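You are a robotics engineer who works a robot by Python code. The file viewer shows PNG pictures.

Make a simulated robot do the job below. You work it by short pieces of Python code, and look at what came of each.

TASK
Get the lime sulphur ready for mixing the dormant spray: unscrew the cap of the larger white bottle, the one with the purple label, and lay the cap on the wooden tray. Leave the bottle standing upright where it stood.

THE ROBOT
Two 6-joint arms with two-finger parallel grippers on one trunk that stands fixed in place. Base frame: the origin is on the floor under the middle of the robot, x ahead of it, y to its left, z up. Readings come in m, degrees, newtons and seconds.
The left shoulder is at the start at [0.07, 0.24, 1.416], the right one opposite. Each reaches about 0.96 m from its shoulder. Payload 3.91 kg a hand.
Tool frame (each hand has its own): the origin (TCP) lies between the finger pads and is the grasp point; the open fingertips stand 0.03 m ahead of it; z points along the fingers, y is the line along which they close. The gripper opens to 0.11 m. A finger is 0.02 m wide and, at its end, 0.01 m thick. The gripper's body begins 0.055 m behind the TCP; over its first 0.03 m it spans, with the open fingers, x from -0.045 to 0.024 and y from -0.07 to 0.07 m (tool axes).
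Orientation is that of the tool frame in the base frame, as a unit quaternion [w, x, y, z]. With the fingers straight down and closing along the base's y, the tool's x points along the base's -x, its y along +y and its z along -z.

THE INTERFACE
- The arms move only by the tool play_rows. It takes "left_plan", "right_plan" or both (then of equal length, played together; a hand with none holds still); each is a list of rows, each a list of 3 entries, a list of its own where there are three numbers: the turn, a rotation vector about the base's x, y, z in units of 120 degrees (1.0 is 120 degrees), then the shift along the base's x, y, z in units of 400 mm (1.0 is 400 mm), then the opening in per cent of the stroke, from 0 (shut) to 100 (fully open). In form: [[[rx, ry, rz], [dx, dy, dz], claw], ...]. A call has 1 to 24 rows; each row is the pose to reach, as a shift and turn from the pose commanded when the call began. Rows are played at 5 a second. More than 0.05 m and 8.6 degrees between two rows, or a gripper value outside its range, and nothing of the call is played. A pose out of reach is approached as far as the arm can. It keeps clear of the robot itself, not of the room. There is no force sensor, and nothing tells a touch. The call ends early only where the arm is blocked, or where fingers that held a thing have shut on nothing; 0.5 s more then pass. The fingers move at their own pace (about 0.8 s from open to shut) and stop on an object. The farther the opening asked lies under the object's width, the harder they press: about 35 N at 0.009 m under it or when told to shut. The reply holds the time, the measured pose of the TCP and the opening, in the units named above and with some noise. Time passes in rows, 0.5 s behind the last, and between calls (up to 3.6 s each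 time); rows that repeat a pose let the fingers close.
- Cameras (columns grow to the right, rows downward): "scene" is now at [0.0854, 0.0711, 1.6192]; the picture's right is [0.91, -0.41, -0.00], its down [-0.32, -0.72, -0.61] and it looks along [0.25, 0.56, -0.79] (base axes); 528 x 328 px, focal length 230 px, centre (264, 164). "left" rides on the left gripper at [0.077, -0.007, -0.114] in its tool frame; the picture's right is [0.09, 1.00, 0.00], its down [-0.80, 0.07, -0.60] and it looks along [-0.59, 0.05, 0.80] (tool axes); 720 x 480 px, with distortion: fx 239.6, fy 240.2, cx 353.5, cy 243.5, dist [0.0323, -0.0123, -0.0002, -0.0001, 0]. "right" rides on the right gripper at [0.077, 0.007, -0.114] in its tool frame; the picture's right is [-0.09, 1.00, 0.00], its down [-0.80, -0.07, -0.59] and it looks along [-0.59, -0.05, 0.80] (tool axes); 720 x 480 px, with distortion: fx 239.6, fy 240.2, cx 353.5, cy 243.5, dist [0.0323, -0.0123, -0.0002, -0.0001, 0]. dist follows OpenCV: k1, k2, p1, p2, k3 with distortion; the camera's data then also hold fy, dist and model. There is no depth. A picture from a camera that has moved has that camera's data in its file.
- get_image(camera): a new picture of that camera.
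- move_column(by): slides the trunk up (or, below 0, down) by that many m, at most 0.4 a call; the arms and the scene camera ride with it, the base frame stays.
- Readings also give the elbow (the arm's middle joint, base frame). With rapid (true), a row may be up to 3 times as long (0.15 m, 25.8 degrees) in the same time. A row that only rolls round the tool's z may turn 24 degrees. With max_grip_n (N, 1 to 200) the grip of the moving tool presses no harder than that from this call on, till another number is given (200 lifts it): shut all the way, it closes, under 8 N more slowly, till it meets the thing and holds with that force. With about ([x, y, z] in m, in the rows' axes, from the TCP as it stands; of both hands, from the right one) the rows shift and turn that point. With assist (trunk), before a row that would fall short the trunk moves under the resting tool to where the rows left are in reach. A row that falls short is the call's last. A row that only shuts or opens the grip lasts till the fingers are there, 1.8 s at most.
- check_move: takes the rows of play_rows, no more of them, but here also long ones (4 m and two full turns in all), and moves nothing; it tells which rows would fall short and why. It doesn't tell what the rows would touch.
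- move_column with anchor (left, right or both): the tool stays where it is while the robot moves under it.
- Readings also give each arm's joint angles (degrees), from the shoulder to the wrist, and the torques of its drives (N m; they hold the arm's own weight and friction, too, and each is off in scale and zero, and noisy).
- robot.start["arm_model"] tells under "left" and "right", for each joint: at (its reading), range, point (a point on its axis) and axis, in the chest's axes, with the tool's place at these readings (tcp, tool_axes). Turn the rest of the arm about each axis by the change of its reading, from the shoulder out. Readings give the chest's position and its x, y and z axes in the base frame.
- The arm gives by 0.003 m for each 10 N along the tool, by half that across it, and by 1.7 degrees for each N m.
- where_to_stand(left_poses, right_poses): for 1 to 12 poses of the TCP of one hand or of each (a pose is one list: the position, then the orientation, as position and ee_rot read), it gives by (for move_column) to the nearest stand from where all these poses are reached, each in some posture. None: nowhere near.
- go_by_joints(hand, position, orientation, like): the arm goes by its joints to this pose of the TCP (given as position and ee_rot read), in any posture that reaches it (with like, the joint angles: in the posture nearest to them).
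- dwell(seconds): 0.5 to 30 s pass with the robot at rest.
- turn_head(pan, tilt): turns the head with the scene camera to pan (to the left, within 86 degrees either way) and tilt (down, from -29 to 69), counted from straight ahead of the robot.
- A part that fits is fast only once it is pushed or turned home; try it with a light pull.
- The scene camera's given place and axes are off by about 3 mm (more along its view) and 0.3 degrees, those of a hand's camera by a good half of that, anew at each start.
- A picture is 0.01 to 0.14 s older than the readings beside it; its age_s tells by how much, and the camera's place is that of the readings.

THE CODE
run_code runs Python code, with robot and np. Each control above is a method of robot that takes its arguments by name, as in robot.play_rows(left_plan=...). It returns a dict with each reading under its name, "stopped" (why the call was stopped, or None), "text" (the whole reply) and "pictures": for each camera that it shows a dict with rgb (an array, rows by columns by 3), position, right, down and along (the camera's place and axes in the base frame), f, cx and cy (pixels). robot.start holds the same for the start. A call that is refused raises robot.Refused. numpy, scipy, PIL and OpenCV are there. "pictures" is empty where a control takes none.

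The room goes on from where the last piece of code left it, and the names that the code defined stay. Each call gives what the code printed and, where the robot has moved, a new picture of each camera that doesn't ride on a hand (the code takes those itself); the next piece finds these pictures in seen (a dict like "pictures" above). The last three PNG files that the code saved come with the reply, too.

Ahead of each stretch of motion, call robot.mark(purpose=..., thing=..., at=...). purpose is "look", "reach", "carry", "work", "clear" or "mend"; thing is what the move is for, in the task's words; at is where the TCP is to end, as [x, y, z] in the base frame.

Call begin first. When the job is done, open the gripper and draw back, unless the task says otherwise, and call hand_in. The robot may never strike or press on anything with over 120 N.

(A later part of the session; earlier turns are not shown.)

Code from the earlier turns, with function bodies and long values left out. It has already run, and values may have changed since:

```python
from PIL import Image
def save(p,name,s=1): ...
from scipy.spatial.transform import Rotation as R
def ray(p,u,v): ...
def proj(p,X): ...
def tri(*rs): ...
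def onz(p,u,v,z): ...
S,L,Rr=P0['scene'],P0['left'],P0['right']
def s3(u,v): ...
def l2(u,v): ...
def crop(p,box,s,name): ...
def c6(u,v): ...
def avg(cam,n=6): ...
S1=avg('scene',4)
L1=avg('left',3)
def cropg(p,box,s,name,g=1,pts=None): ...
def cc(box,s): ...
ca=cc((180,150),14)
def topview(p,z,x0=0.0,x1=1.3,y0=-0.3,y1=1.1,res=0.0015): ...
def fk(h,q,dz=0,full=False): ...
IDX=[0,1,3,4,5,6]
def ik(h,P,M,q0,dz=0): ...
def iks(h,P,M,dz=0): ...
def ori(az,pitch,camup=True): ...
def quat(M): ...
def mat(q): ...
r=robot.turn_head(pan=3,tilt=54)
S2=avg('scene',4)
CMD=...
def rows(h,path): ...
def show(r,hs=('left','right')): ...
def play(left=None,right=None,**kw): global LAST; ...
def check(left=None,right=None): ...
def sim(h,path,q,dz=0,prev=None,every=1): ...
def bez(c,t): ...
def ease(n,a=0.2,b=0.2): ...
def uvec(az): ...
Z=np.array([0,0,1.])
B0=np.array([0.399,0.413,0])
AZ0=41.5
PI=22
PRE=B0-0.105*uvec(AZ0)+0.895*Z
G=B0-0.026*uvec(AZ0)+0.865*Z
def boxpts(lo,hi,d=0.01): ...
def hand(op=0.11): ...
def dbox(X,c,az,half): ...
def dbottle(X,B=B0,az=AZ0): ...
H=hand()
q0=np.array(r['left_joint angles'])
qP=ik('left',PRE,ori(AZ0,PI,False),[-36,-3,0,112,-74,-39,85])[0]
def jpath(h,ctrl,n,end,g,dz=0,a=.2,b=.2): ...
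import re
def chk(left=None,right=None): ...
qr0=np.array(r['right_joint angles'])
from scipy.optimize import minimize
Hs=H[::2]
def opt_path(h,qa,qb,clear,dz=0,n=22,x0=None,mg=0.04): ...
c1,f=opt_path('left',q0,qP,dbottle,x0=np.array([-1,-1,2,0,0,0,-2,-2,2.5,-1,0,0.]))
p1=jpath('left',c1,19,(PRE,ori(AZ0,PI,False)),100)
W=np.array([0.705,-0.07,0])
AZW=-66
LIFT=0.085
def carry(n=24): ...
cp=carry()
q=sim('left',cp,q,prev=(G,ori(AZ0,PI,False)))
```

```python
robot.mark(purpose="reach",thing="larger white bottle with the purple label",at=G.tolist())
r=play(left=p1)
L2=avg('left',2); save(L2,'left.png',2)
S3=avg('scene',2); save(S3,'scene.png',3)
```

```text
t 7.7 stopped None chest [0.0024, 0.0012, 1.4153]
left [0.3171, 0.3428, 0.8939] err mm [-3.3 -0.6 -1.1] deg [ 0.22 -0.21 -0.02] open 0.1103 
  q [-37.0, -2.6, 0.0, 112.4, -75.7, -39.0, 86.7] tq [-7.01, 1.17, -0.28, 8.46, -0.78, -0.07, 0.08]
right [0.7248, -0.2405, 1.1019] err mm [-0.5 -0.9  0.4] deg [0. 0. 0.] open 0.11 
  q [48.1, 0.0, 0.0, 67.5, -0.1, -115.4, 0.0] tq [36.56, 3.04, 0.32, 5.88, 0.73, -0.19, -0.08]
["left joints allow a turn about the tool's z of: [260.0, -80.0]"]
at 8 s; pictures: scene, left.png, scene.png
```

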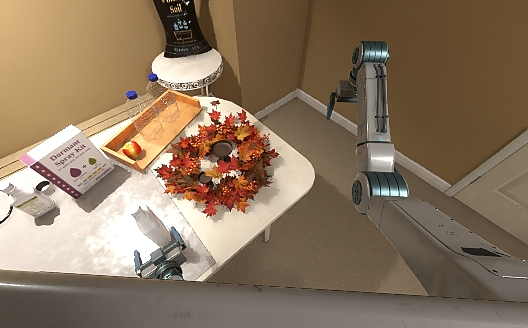

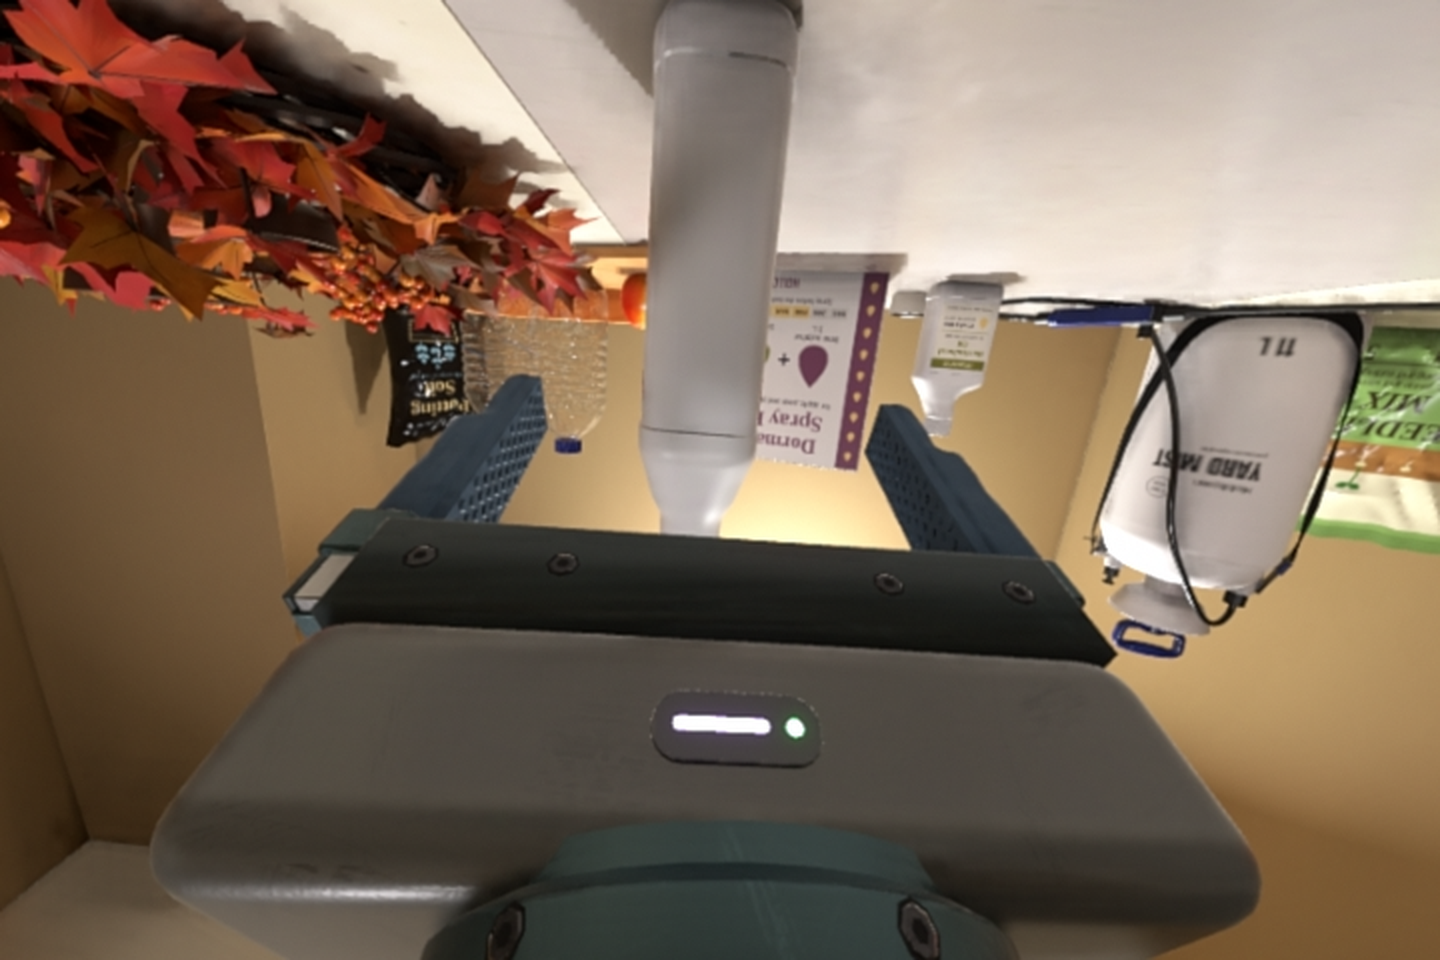

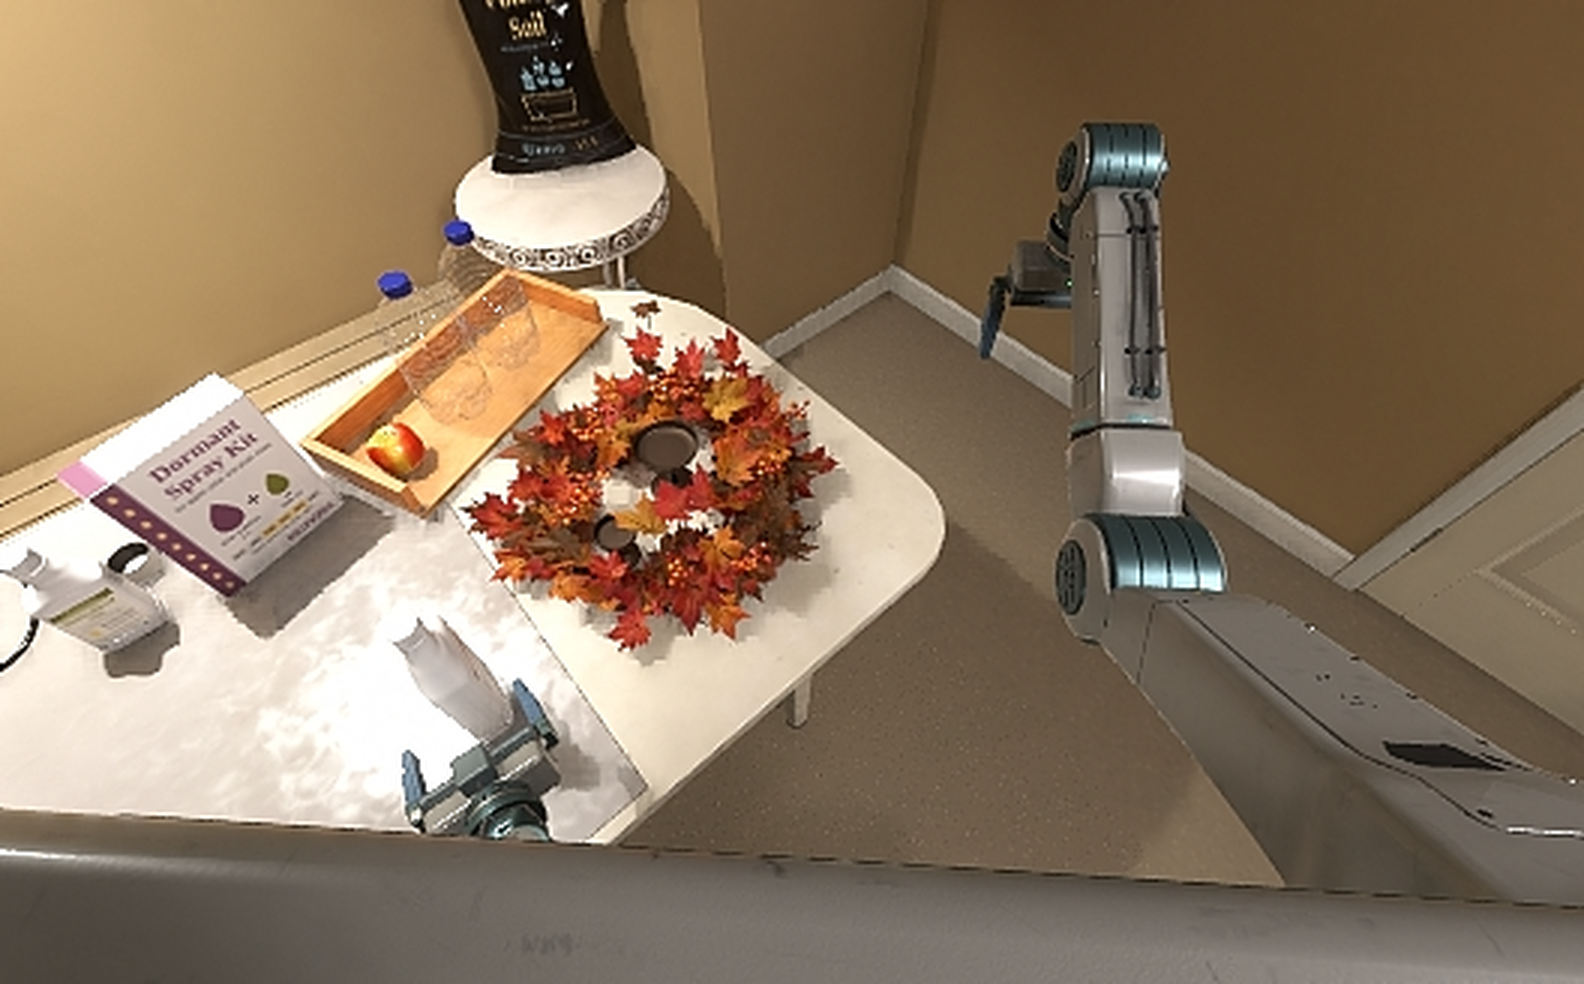

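```python
u=uvec(AZ0); n=np.cross(Z,u)
def ons(p,uv,s):
    o,d=ray(p,(uv[0]+.5)/2-.5,(uv[1]+.5)/2-.5); X=o+d*((s-(o-B0)@u)/(d@u)); return np.array([(X-B0)@n,X[2]]).round(4)
for uv,s in [((653,62),-.046),((796,66),-.046),((640,428),-.046),((756,437),-.046),((698,433),-.055),((725,53),-.055),((660,530),0),((720,532),0),((730,0),-.052)]:
    print(uv,ons(L2,uv,s))
print((L2['position']-B0)@n,(L2['position']-B0)@u,L2['position'][2])
print('wreath top rays',[ray(L2,a/2,b/2)[1].round(3) for a,b in [(197,322),(150,308),(290,335),(430,333)]])
print('pet',tri(ray(L2,568/2,452/2),ray(S3,394/3,279/3)))
print('apple top',ray(L2,640/2,328/2),ray(L2,640/2,272/2))
```

```text
(653, 62) [-0.0225  0.7689]
(796, 66) [0.0265 0.7652]
(640, 428) [-0.0216  0.8934]
(756, 437) [0.0266 0.8934]
(698, 433) [0.0021 0.8923]
(725, 53) [0.0016 0.7685]
(660, 530) [-0.0128  0.9539]
(720, 532) [0.0195 0.9528]
(730, 0) [0.002  0.7528]
-0.0028196139102689426 -0.2441644113653688 0.8649
wreath top rays [array([ 1.   , -0.023,  0.008]), array([ 0.998, -0.064, -0.005]), array([0.997, 0.073, 0.016]), array([ 0.967,  0.255, -0.006])]
pet (array([0.8904, 0.6011, 1.0164]), [0.0045, 0.0045])
apple top (array([0.218 , 0.2491, 0.8649]), array([ 0.8114,  0.5822, -0.0513])) (array([0.218 , 0.2491, 0.8649]), array([ 0.8058,  0.5729, -0.1499]))
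at 8 s; pictures: none, as the robot has not moved
```

```python
def x2(p,u,v): return ray(p,(u+.5)/2-.5,(v+.5)/2-.5)
def x3(p,u,v): return ray(p,(u+.5)/3-.5,(v+.5)/3-.5)
c2=cc((110,185),14)
X,e=tri(x2(L2,698,433),ray(S2,*c2(583,635)),ray(S1,*ca(450,595))); print('shoulder',X,e,(X-B0)@u,(X-B0)@n)
print('box foot',tri(x2(L2,890,272),x2(L,939,331),x3(S3,226,597)))
print('box top',tri(x2(L2,857,471),x2(L,1062,431),x3(S3,84,499)))
print('apple',tri(x2(L2,648,300),x2(L,767,508),x3(S3,397,450)))
cropg(L2,(250,100,350,180),10,'a.png')
pts=[B0+0.002*n+a*u+b*n+z*Z for a in(-.052,.052) for b in np.linspace(-.024,.024,5) for z in (0.75,0.893)]+[B0+0.002*n+a*u+b*n+z*Z for a in np.linspace(-.052,.052,9) for b in (-.024,.024) for z in (0.75,0.893)]
cropg(L1,(200,20,340,140),8,'b.png',2.5,pts)
```

```text
shoulder [0.3669 0.3815 0.8932] [0.0047, 0.0009, 0.0041] -0.044914010156122695 -0.0023220016571283615
box foot (array([0.5242, 0.8163, 0.7492]), [0.0041, 0.0032, 0.0049])
box top (array([0.5222, 0.8158, 0.9867]), [0.003, 0.0039, 0.0057])
apple (array([0.7651, 0.6492, 0.7944]), [0.0021, 0.0014, 0.0018])
at 8 s; pictures: a.png, b.png
```

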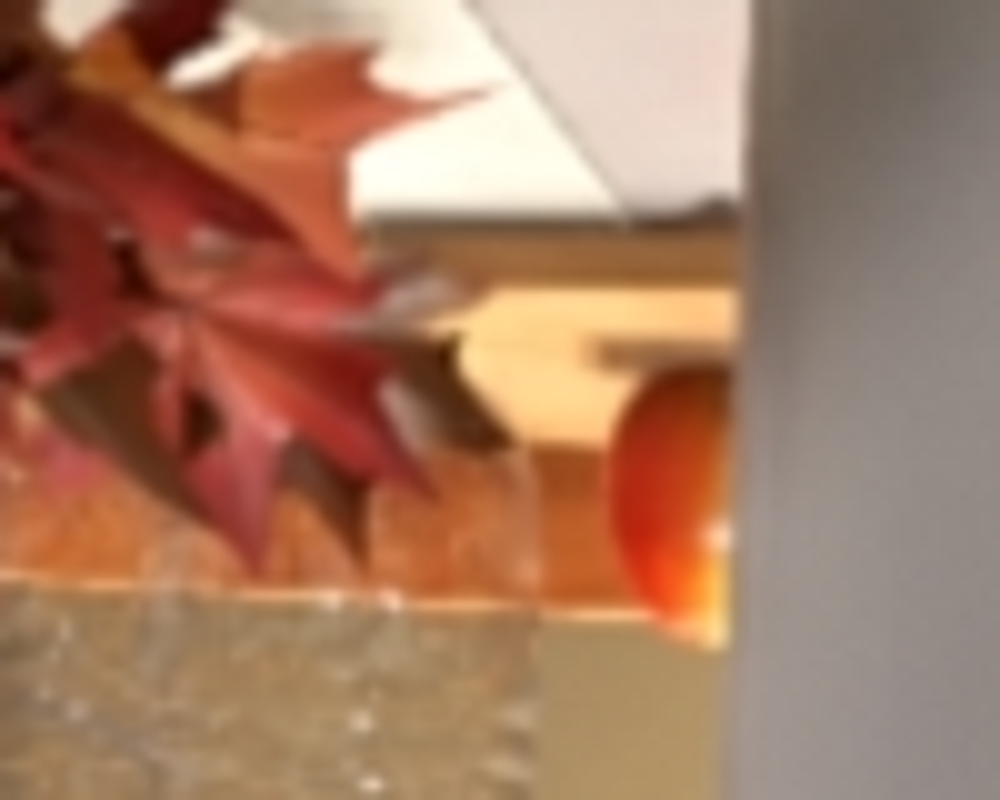

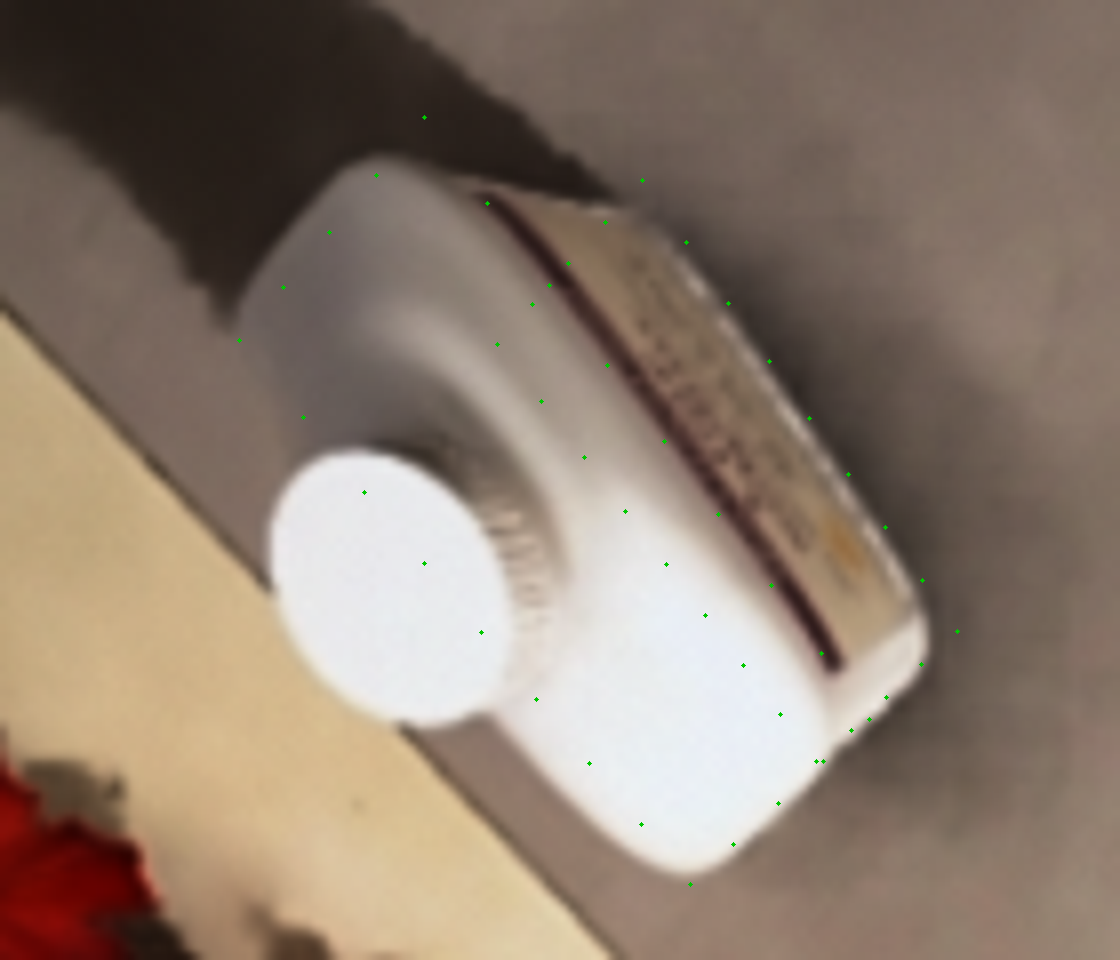

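```python
MG=ori(AZ0,PI,False); G=B0-0.019*u+0.0005*n+0.862*Z
pa=[(PRE+(G-PRE)*t,MG,100-22*t) for t in ease(6,.2,.4)]+[(G,MG,0)]
r=play(left=pa)
L3=avg('left',2); save(L3,'left.png',2)
S4=avg('scene',2); cropg(S4,(100,180,210,280),9,'a.png',2,[[0.399+0.017*np.cos(a),0.413+0.017*np.sin(a),0.981] for a in np.arange(0,6.28,.3)])
RG=robot.get_image(camera='left'); show(RG)
```

```text
t 10.5 stopped None chest [0.0026, -0.0002, 1.4161]
left [0.3823, 0.4008, 0.862] err mm [-2.1  0.   0. ] deg [ 0.31 -0.01 -0.06] open 0.0537 
  q [-26.9, 7.1, 0.0, 102.3, -67.2, -41.3, 87.7] tq [-4.53, 4.17, -0.28, 6.96, -0.58, -0.64, 0.03]
right [0.7257, -0.2405, 1.1013] err mm [ 0.4 -0.9 -0.2] deg [0. 0. 0.] open 0.11 
  q [48.1, 0.0, 0.0, 67.4, -0.1, -115.4, 0.0] tq [34.95, 2.95, 0.06, 6.69, 0.68, -0.23, -0.02]
["left joints allow a turn about the tool's z of: [260.0, -80.0]"]
Traceback (most recent call last):
  File "code16", line 7, in <module>
    RG=robot.get_image(camera='left'); show(RG)
                                       ~~~~^^^^
  File "code9", line 7, in show
    print('t',r['t'],'stopped',r['stopped'],'chest',r['chest position'])
              ~^^^^^
KeyError: 't'
at 11 s; pictures: scene, left.png, a.png
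```

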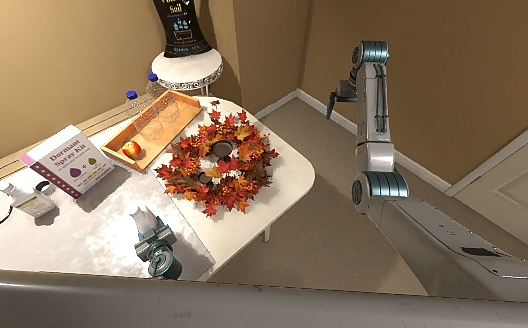

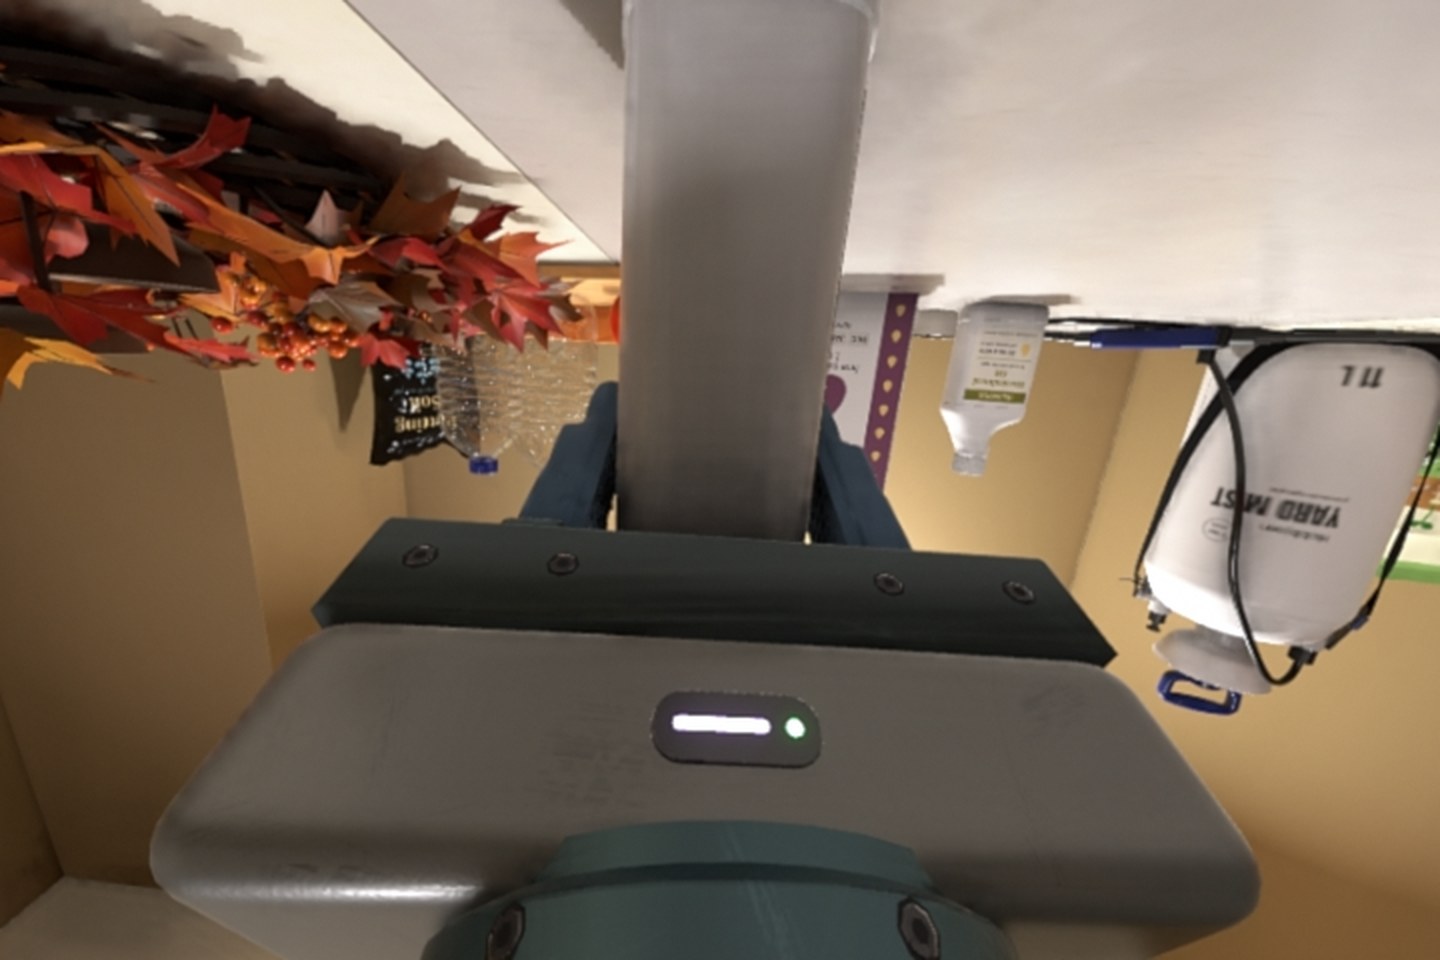

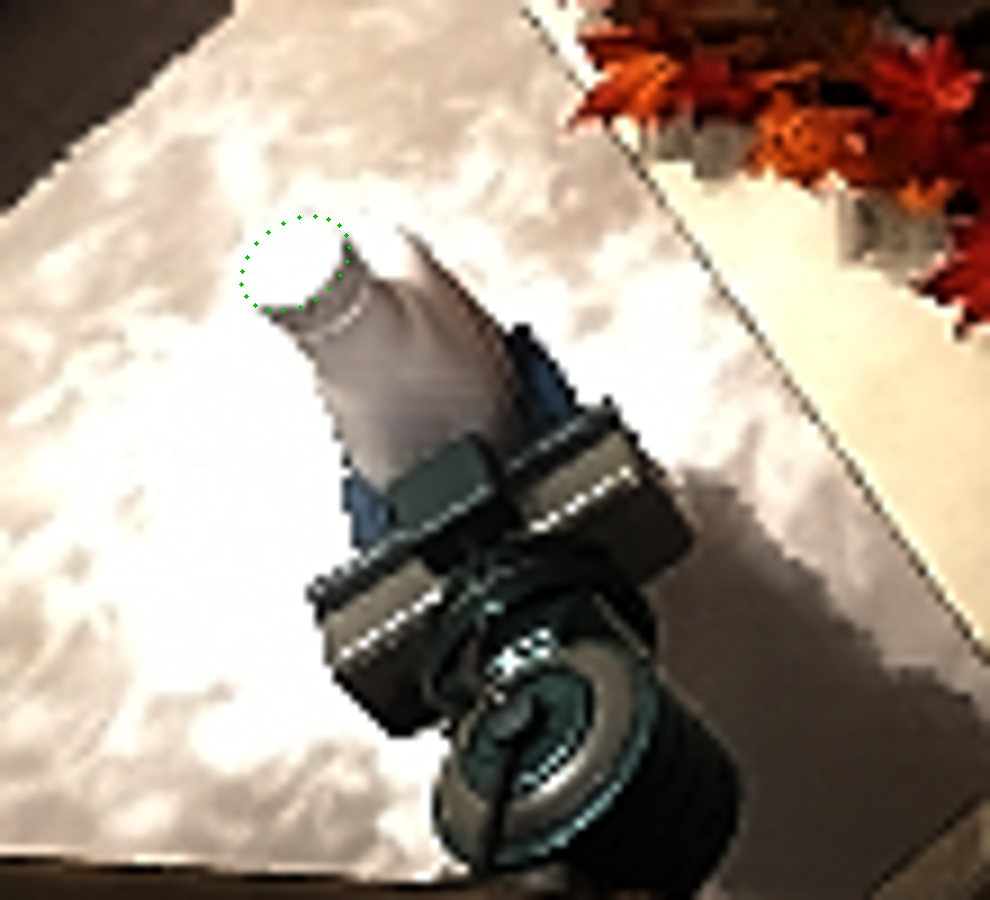

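```python
RG=r; GP=np.array(r['left_position']); GM=mat(r['left_ee_rot'])
CAP0=B0+0.002*n+0.981*Z; capT=GM.T@(CAP0-GP); upT=GM.T@Z; print(capT,upT)
W=np.array([0.73,-0.068,0]); AZW=-66; LIFT=0.095
off=MG.T@(G-B0-0.862*Z)
def carry_pose(t):
    c=bez([B0,B0+[0.0,0.0,0.17],[0.45,0.2,0.18],[0.62,-0.01,0.16],W+LIFT*Z],t); az=AZ0+(AZW-AZ0)*float(bez([0,0,0.7,0.95,1],t)); m=ori(az,PI,False)
    return c+m@off+Z*0.862,m
cp=[(*carry_pose(t),0) for t in ease(24,.17,.2)]
q=sim('left',cp,r['left_joint angles'])
RP0=CMD['right'][0].copy(); RPRE=np.array([0.735,-0.14,1.125]); AR0=-158
def tiltY(a): return R.from_rotvec([0,-np.radians(a),0]).as_matrix()
rp=[(RP0+(RPRE-RP0)*t,tiltY(4*t**.5)@ori(AR0*t,90,False),100-45*t) for t in ease(24,.1,.15)]
sim('right',rp,r['right_joint angles'],every=4)
check(left=cp,right=rp)
check(left=cp[2::3]+[cp[-1]]*7,right=rp[2::3]+[(W+1.088*Z,ori(a,90,False),50) for a in (-158,-80,0,80,130,175)]+[(W+1.105*Z,ori(175,90,False),50)])
```

```text
[-0.1181  0.0006 -0.025 ] [-0.9286  0.004  -0.3711]
0 [0.384 0.401 0.866] [-26.3   7.2   0.  102.7 -65.5 -41.7  86.1] 0.0 step 0.004 0.0 elb [-0.09  0.29  1.04] wr [0.25 0.28 0.94]
1 [0.385 0.4   0.878] [-26.9   7.5   0.  105.  -63.6 -42.4  83.7] 0.0 step 0.012 0.3 elb [-0.1   0.29  1.04] wr [0.25 0.28 0.95]
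2 [0.385 0.397 0.897] [-27.7   8.    0.  108.5 -60.5 -42.8  79.8] 0.0 step 0.019 1.1 elb [-0.1   0.3   1.05] wr [0.25 0.28 0.97]
3 [0.387 0.39  0.921] [-28.9   8.5   0.  112.9 -56.4 -42.4  74.4] 0.0 step 0.025 2.7 elb [-0.11  0.3   1.05] wr [0.25 0.28 0.99]
4 [0.391 0.377 0.945] [-30.    9.1   0.  117.2 -51.2 -40.5  67.4] 0.0 step 0.027 4.7 elb [-0.12  0.3   1.06] wr [0.24 0.28 1.02]
5 [0.396 0.36  0.964] [-30.8   9.5   0.  120.7 -44.7 -37.7  59.2] 0.0 step 0.027 5.9 elb [-0.12  0.31  1.06] wr [0.24 0.28 1.04]
6 [0.404 0.339 0.981] [-31.    9.7   0.  123.4 -36.  -34.4  48.9] 0.0 step 0.028 6.9 elb [-0.12  0.31  1.06] wr [0.24 0.28 1.05]
7 [0.414 0.315 0.994] [-30.3   9.8   0.  125.2 -24.4 -31.7  35.7] 0.0 step 0.029 7.6 elb [-0.12  0.31  1.06] wr [0.24 0.28 1.07]
8 [0.427 0.288 1.004] [-28.7   9.5   0.  126.   -9.8 -30.4  19.5] 0.0 step 0.031 8.1 elb [-0.11  0.31  1.05] wr [0.25 0.28 1.07]
9 [0.442 0.26  1.011] [-26.1   8.6   0.  125.9   6.  -31.4   1.9] 0.0 step 0.033 8.3 elb [-0.09  0.3   1.04] wr [0.27 0.27 1.08]
10 [0.46  0.23  1.016] [-22.6   7.    0.  124.7  20.1 -34.8 -14.2] 0.0 step 0.035 8.3 elb [-0.07  0.29  1.03] wr [0.29 0.27 1.09]
11 [0.48  0.198 1.018] [-18.2   4.8   0.  122.4  30.7 -40.  -27.3] 0.0 step 0.037 8.1 elb [-0.04  0.27  1.02] wr [0.32 0.26 1.09]
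12 [0.502 0.167 1.019] [-13.4   2.2   0.  119.   38.  -46.  -37.4] 0.0 step 0.039 7.7 elb [-0.01  0.26  1.01] wr [0.35 0.25 1.09]
13 [0.526 0.135 1.017] [ -8.3  -0.7   0.  114.5  42.6 -51.8 -45.3] 0.0 step 0.040 7.2 elb [0.03 0.23 1.01] wr [0.38 0.24 1.09]
14 [0.551 0.103 1.014] [ -3.   -3.5   0.  109.   45.6 -56.7 -51.7] 0.0 step 0.040 6.6 elb [0.07 0.21 1.01] wr [0.42 0.22 1.09]
15 [0.577 0.073 1.01 ] [  2.2  -5.9   0.  102.6  47.5 -60.5 -57.1] 0.0 step 0.040 5.9 elb [0.11 0.2  1.01] wr [0.46 0.2  1.08]
16 [0.604 0.045 1.004] [  7.4  -8.    0.   95.3  48.8 -62.9 -61.9] 0.0 step 0.040 5.1 elb [0.14 0.18 1.02] wr [0.5  0.18 1.08]
17 [0.631 0.018 0.996] [ 12.6  -9.5   0.   87.2  50.1 -64.  -66.4] 0.0 step 0.039 4.3 elb [0.18 0.17 1.03] wr [0.54 0.17 1.07]
18 [ 0.658 -0.006  0.987] [ 17.8 -10.6   0.   78.4  51.6 -63.9 -70.7] 0.0 step 0.037 3.5 elb [0.21 0.16 1.04] wr [0.57 0.15 1.06]
19 [ 0.682 -0.025  0.977] [ 22.7 -11.2   0.   69.5  53.3 -62.8 -74.9] 0.0 step 0.033 2.5 elb [0.24 0.16 1.05] wr [0.6  0.13 1.05]
20 [ 0.7   -0.037  0.969] [ 26.5 -11.4   0.   62.1  55.  -61.4 -78.3] 0.0 step 0.024 1.5 elb [0.27 0.16 1.06] wr [0.62 0.12 1.04]
21 [ 0.713 -0.045  0.962] [ 29.4 -11.5   0.   56.6  56.5 -60.2 -81.1] 0.0 step 0.016 0.8 elb [0.28 0.16 1.08] wr [0.64 0.12 1.03]
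22 [ 0.72  -0.049  0.958] [ 31.1 -11.5   0.   53.   57.6 -59.3 -82.8] 0.0 step 0.009 0.4 elb [0.29 0.16 1.08] wr [0.65 0.11 1.03]
23 [ 0.723 -0.05   0.957] [ 31.7 -11.5   0.   51.8  58.  -59.  -83.4] 0.0 step 0.003 0.1 elb [0.3  0.16 1.08] wr [0.65 0.11 1.03]
0 [ 0.725 -0.239  1.102] [  48.3   -0.1    0.    66.7   -0.1 -114.6    1.6] 0.0 step 0.001 1.6 elb [ 0.39 -0.24  1.16] wr [ 0.72 -0.24  1.29]
4 [ 0.727 -0.221  1.106] [  48.2   -1.9    0.    67.6   -1.4 -114.1   29.5] 0.0 step 0.005 7.5 elb [ 0.39 -0.23  1.16] wr [ 0.72 -0.22  1.3 ]
8 [ 0.729 -0.203  1.11 ] [  48.4   -3.8    0.    67.8   -2.9 -113.8   60.4] 0.0 step 0.005 7.5 elb [ 0.39 -0.21  1.16] wr [ 0.72 -0.2   1.3 ]
12 [ 0.731 -0.184  1.115] [  48.8   -5.7    0.    67.6   -4.3 -113.5   91.2] 0.0 step 0.005 7.5 elb [ 0.39 -0.2   1.16] wr [ 0.72 -0.18  1.3 ]
16 [ 0.733 -0.165  1.119] [  49.3   -7.6    0.    67.2   -5.8 -113.1  122. ] 0.0 step 0.005 7.5 elb [ 0.39 -0.19  1.17] wr [ 0.72 -0.16  1.31]
20 [ 0.734 -0.146  1.124] [  49.8   -9.5    0.    66.5   -7.1 -112.7  152.7] 0.0 step 0.005 7.3 elb [ 0.39 -0.17  1.17] wr [ 0.72 -0.15  1.31]
23 [ 0.735 -0.14   1.125] [  50.   -10.     0.    66.3   -7.5 -112.6  162.4] 0.0 step 0.001 1.0 elb [ 0.39 -0.17  1.17] wr [ 0.72 -0.14  1.31]
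every row is in reach
every row is in reach
at 11 s; pictures: scene
```

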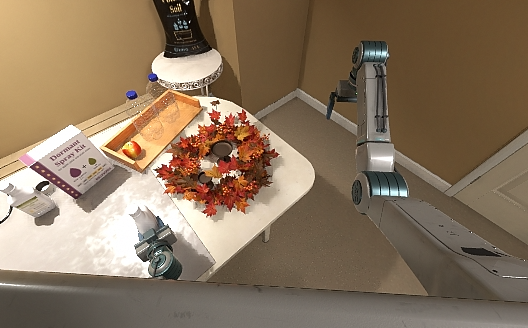

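```python
robot.mark(purpose="carry",thing="larger white bottle, to where the right hand reaches its cap",at=cp[-1][0].tolist())
r=play(left=cp[:4],right=rp[:4])
L4=avg('left',1)
Image.fromarray(np.hstack([L3['rgb'][:300,200:520],L4['rgb'][:300,200:520]]).astype(np.uint8)).resize((1280,600)).save('a.png')
```

```text
t 12.8 stopped None chest [0.0039, 0.0016, 1.4154]
left [0.3829, 0.3883, 0.9202] err mm [-4.  -1.6 -0.8] deg [0.17 0.27 0.15] open 0.0537 
  q [-29.9, 8.3, 0.0, 113.7, -57.0, -42.4, 74.5] tq [1.16, 5.01, -0.34, 13.53, -1.83, 0.39, -0.02]
right [0.7245, -0.2272, 1.1064] err mm [-2.1 -1.   1.7] deg [ 0.04 -0.17 -0.05] open 0.1032 
  q [47.4, -1.2, 0.0, 69.7, -0.9, -115.3, 21.7] tq [34.72, 3.52, 0.42, 6.17, 0.75, -0.18, -0.02]
["left joints allow a turn about the tool's z of: [240.0, -90.0]", "right joints allow a turn about the tool's z of: [150.0, -190.0]"]
at 13 s; pictures: scene, a.png
```

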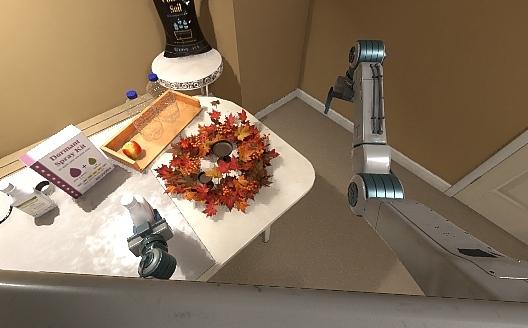

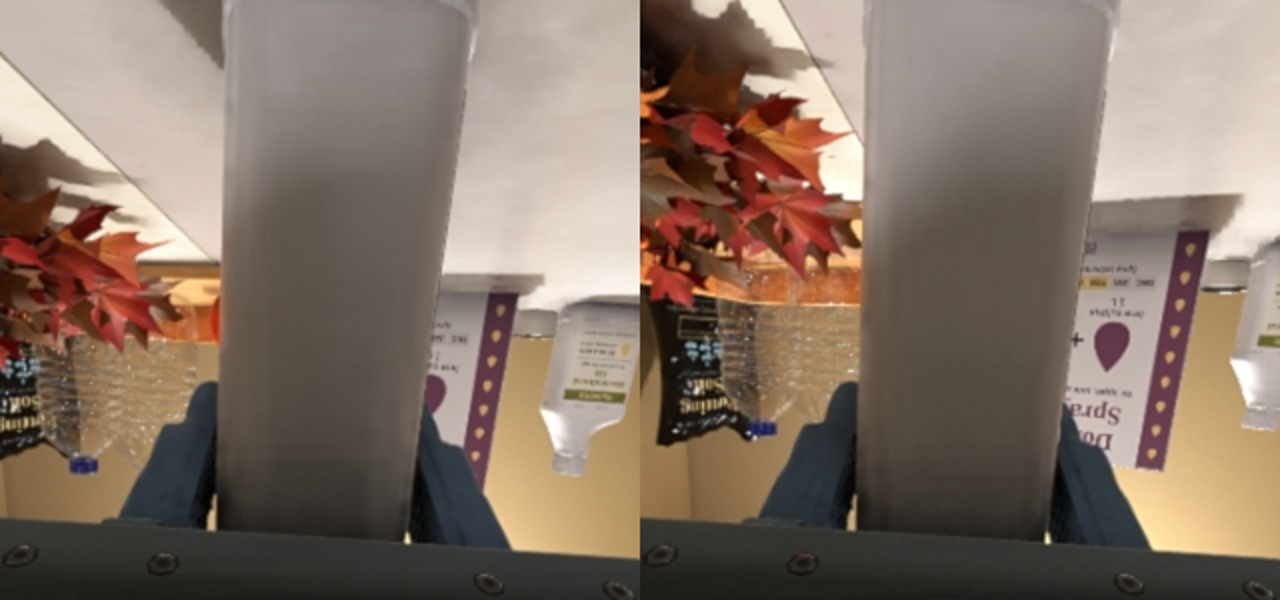

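```python
r=play(left=cp[4:],right=rp[4:])
def capnow(r):
    m=mat(r['left_ee_rot']); return np.array(r['left_position'])+m@capT, m@upT
cap,up=capnow(r); print(cap,up)
def ring(c,rad=0.017,k=24): return [np.array(c)+rad*uvec(a) for a in np.arange(0,360,360/k)]
R5=avg('right',2); S5=avg('scene',2); L5=avg('left',1)
cropg(R5,(0,0,720,480),2,'right.png',1,ring(cap))
uv=proj(S5,cap)[0].astype(int); bx=(uv[0]-50,uv[1]-40,uv[0]+50,uv[1]+60); print(bx)
cropg(S5,bx,10,'a.png',1.5,ring(cap))
save(L5,'left.png',1)
```

```text
t 17.6 stopped None chest [0.0083, -0.0003, 1.415]
left [0.7202, -0.0512, 0.957] err mm [-2.5 -0.8  0. ] deg [ 0.63  0.06 -0.02] open 0.0537 
  q [29.9, -12.0, 0.0, 55.4, 56.1, -59.8, -81.9] tq [39.46, -3.74, -0.38, 12.25, 2.31, 0.15, 0.06]
right [0.7338, -0.1429, 1.126] err mm [-1.2 -2.9  1. ] deg [-0.17  0.11 -0.2 ] open 0.0617 
  q [49.2, -10.2, 0.0, 68.9, -8.0, -114.2, 162.1] tq [35.46, 1.1, 0.84, 6.67, 0.85, -0.18, -0.15]
["left joints allow a turn about the tool's z of: [90.0, -250.0]", "right joints allow a turn about the tool's z of: [10.0, -330.0]"]
[ 0.7294 -0.0715  1.0757] [ 0.0062 -0.0128  0.9999]
(np.int64(245), np.int64(75), np.int64(345), np.int64(175))
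at 18 s; pictures: scene, right.png, a.png, left.png
```

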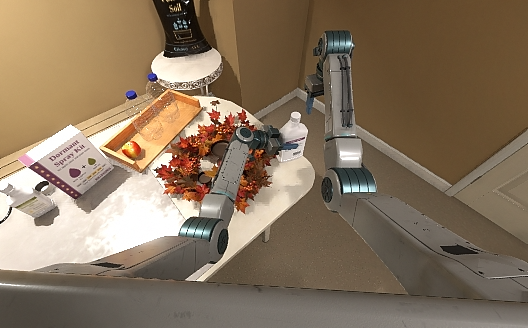

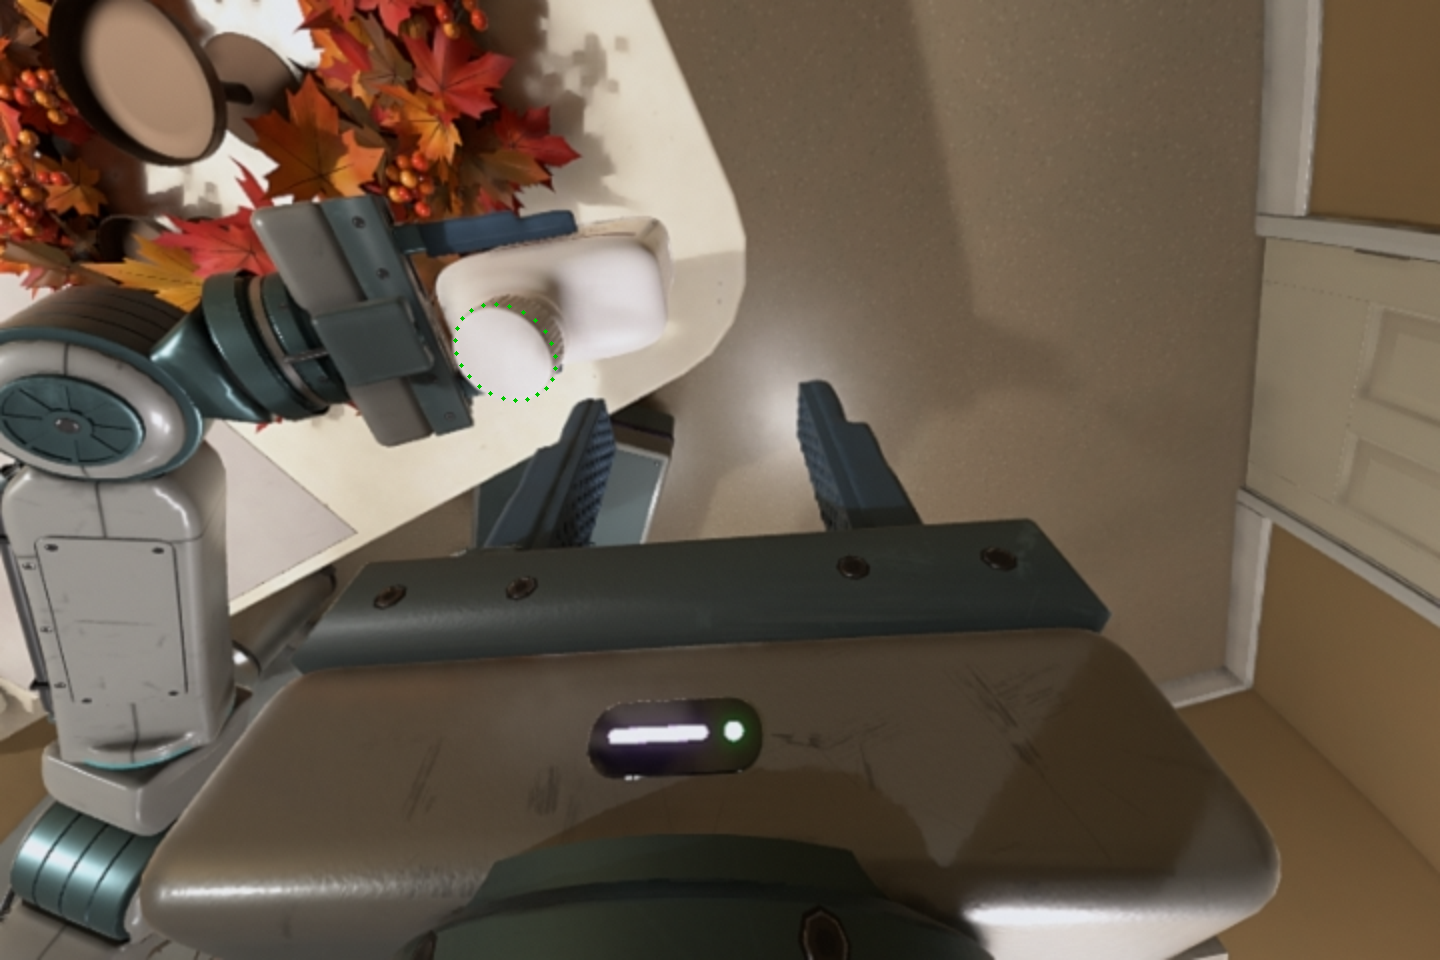

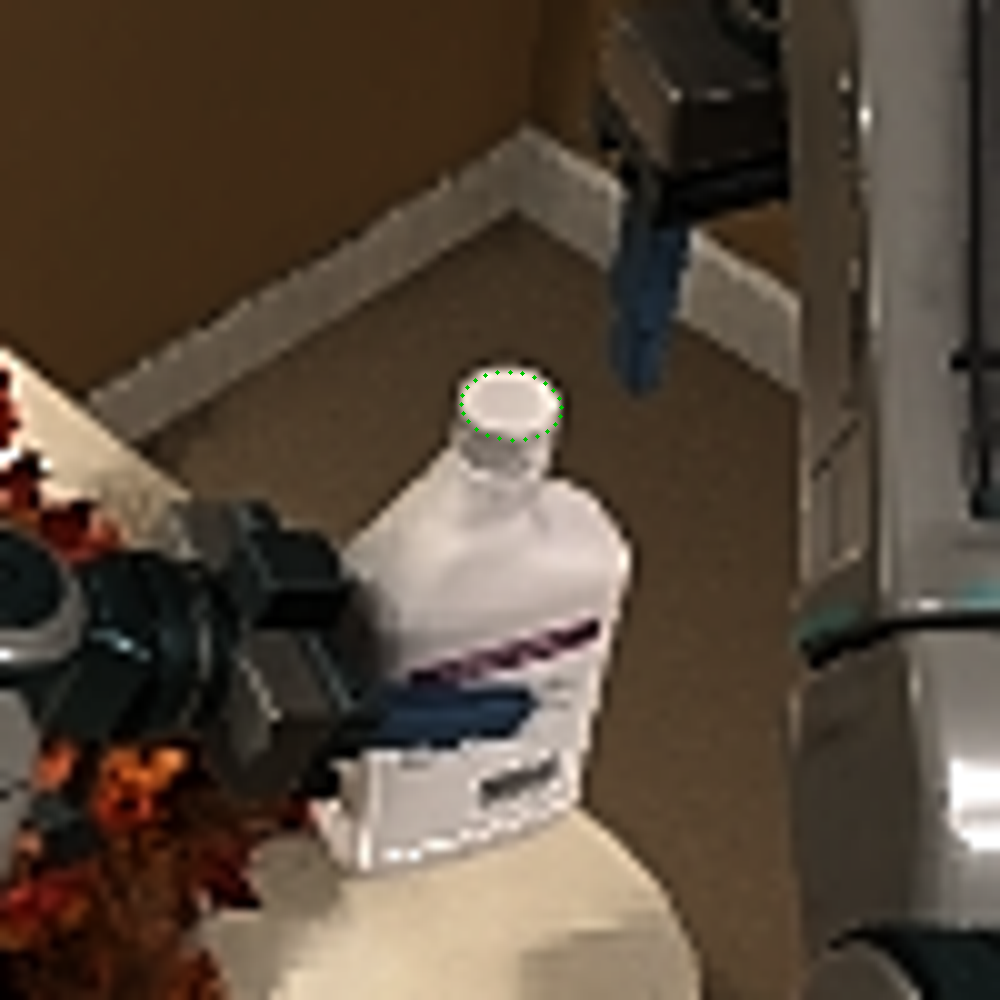

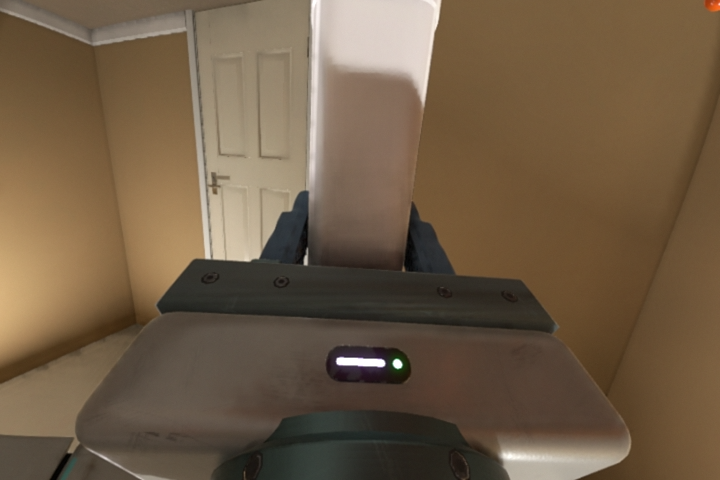

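```python
robot.mark(purpose="reach",thing="cap of the larger white bottle",at=(cap+0.015*Z).tolist())
def align(up): 
    a=np.cross(Z,up); return R.from_rotvec(a).as_matrix()
def lin(h,P,M,g,n,a=.3,b=.3,start=None,g0=None):
    p0,m0=start or CMD[h]; rv=R.from_matrix(M@m0.T).as_rotvec()
    return [(p0+(P-p0)*t,R.from_rotvec(rv*t).as_matrix()@m0,g if g0 is None else g0+(g-g0)*t) for t in ease(n,a,b)]
Mo=tiltY(3)@align(up)@ori(AR0,90,False); Po=cap+0.014*up-0.03*Mo[:,2]+[0.001,0.0025,-0.001]
pa=lin('right',Po,Mo,55,5); check(right=pa)
r=play(right=pa)
cap,up=capnow(r); print(cap,up)
R6=avg('right',3); S6=avg('scene',2)
cropg(R6,(280,130,430,270),8,'a.png',1.5,ring(cap,.0165)+ring(cap-0.017*up,.0165))
cropg(R5,(200,110,320,220),8,'b.png',1.5)
```

```text
every row is in reach
t 19.5 stopped None chest [0.0083, 0.0001, 1.415]
left [0.7202, -0.0514, 0.9566] err mm [-2.5 -1.  -0.4] deg [-0.17  0.16  0.08] open 0.0537 
  q [30.0, -11.9, 0.0, 54.9, 57.0, -59.7, -82.2] tq [38.67, -3.47, -0.23, 12.5, 2.29, 0.14, 0.05]
right [0.7265, -0.0705, 1.1203] err mm [-2.6 -0.9  1.6] deg [-0.04  0.33 -0.23] open 0.0617 
  q [49.8, -16.7, 0.0, 64.9, -11.5, -112.6, 166.1] tq [34.33, -1.62, 0.45, 6.65, 0.53, -0.17, -0.11]
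["right joints allow a turn about the tool's z of: [0.0, -330.0]"]
[ 0.7296 -0.07    1.0756] [0.008  0.0012 1.    ]
at 20 s; pictures: scene, a.png, b.png
```

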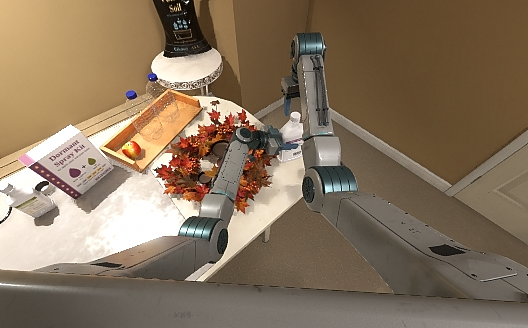

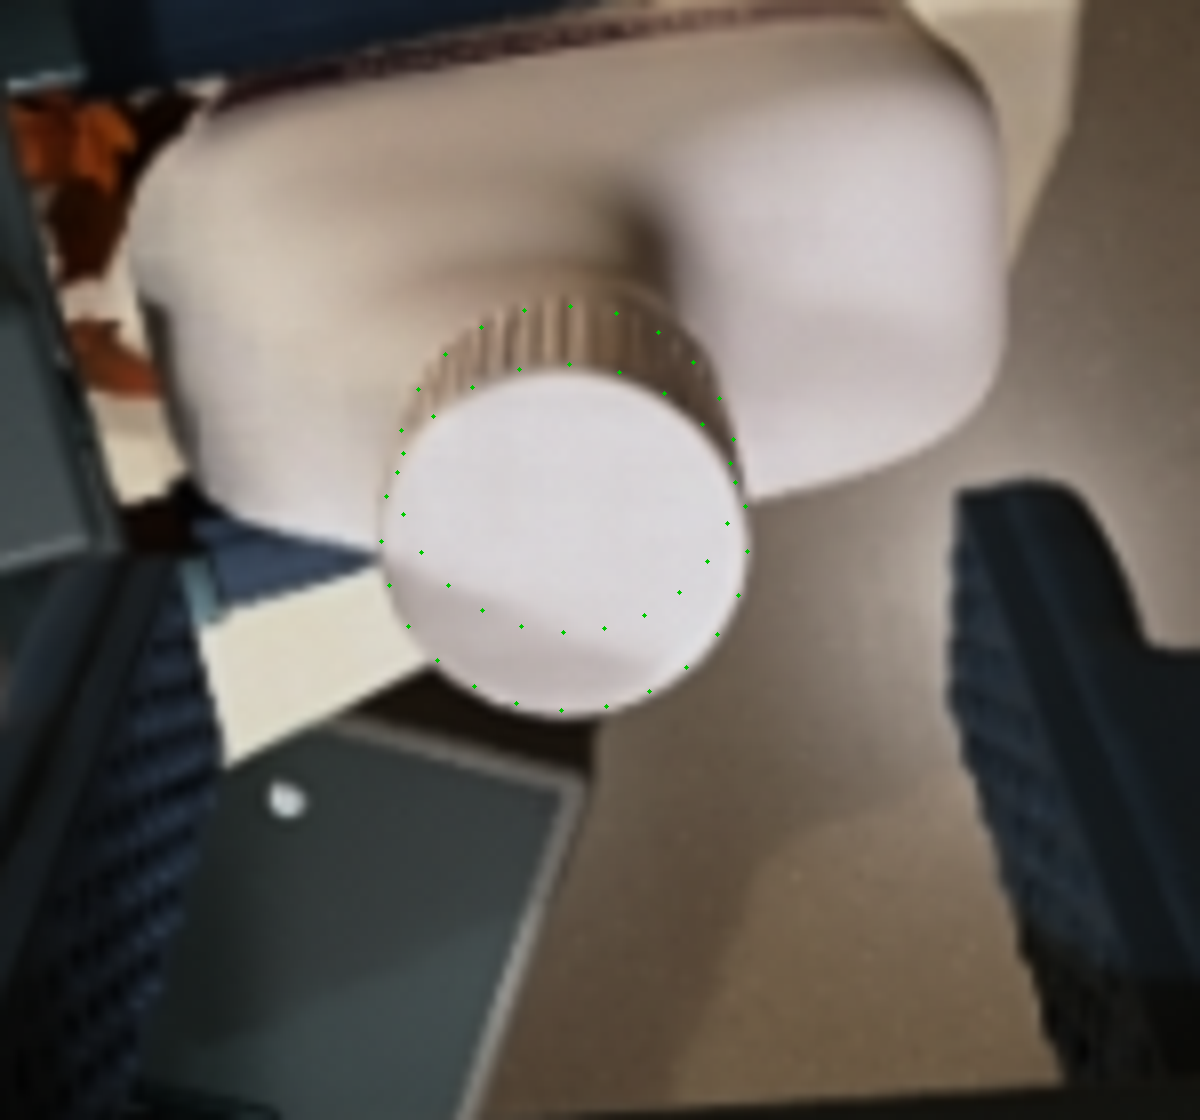

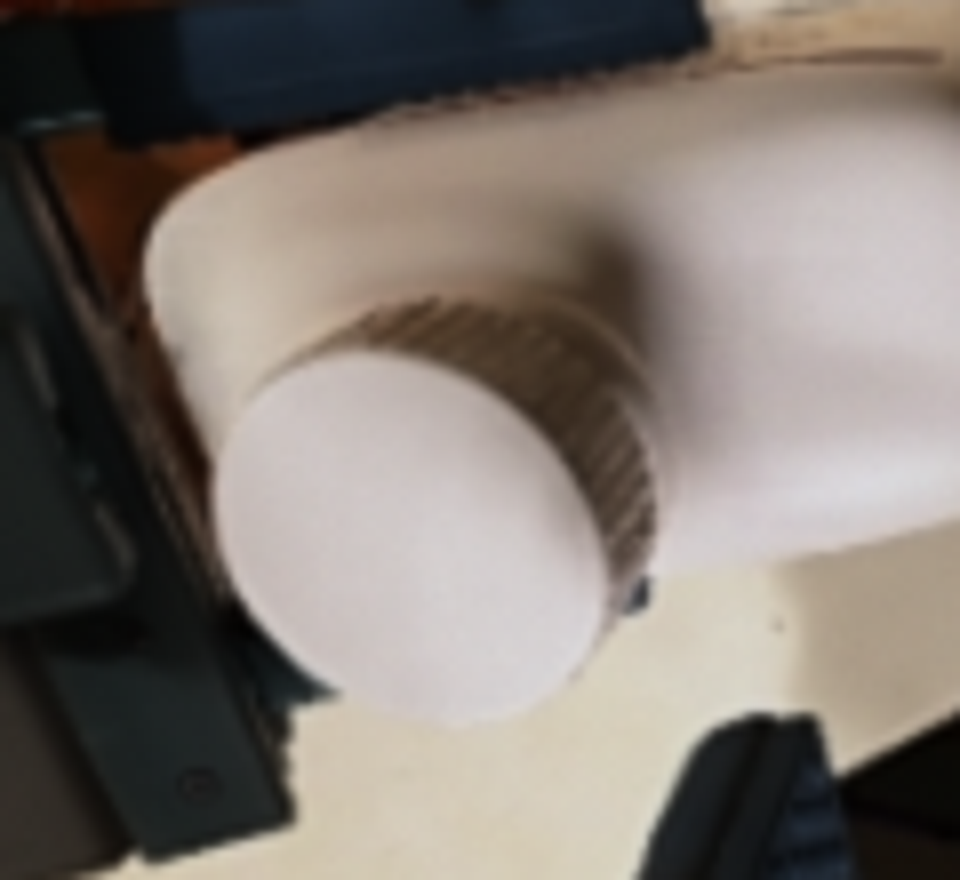

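```python
X,e=tri(ray(R6,*cc((280,130),8)(566,542)),ray(R5,*cc((200,110),8)(412,537))); print(X,e)
capm=np.array([0.7292,-0.0703,1.0758]); upm=np.array([0.006,-0.003,1.]); upm/=np.linalg.norm(upm)
bias=np.array([0.0022,0.0009,-0.0012])
MR=align(upm)@ori(AR0,90,False); PR=capm+0.0125*upm+bias
pa=lin('right',PR,MR,45,4,.3,.5,g0=55); check(right=pa)
r=play(right=pa)
cap,up=capnow(r); print(cap,up)
def tipnow(r,h='right',d=0.0125): return np.array(r[h+'_position'])+mat(r[h+'_ee_rot'])[:,2]*d
print(tipnow(r))
R7=avg('right',3); S7=avg('scene',2)
cropg(R7,(280,140,430,280),8,'a.png',1.5,ring(tipnow(r),.0165)+ring(tipnow(r,d=.03),.0165))
cropg(S7,(265,90,325,150),14,'b.png',1.2)
```

```text
[ 0.7293 -0.0701  1.0747] [0.0004, 0.0004]
every row is in reach
t 20.8 stopped None chest [0.0082, 0.0001, 1.415]
left [0.7201, -0.0515, 0.9568] err mm [-2.6 -1.1 -0.2] deg [-0.23  0.13 -0.1 ] open 0.0537 
  q [30.0, -11.9, 0.0, 54.9, 57.0, -59.7, -82.2] tq [38.35, -3.44, -0.27, 12.09, 2.32, 0.17, 0.02]
right [0.729, -0.07, 1.0897] err mm [-2.5 -0.6  2.6] deg [-0.17  0.24 -0.32] open 0.0507 
  q [50.1, -16.2, 0.0, 59.2, -10.9, -110.4, 166.9] tq [37.11, -1.05, 0.2, 5.8, 0.78, -0.17, 0.02]
["right joints allow a turn about the tool's z of: [0.0, -340.0]"]
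[ 0.7294 -0.07    1.0758] [0.0074 0.0023 1.    ]
[ 0.7289 -0.07    1.0772]
at 21 s; pictures: scene, a.png, b.png
```

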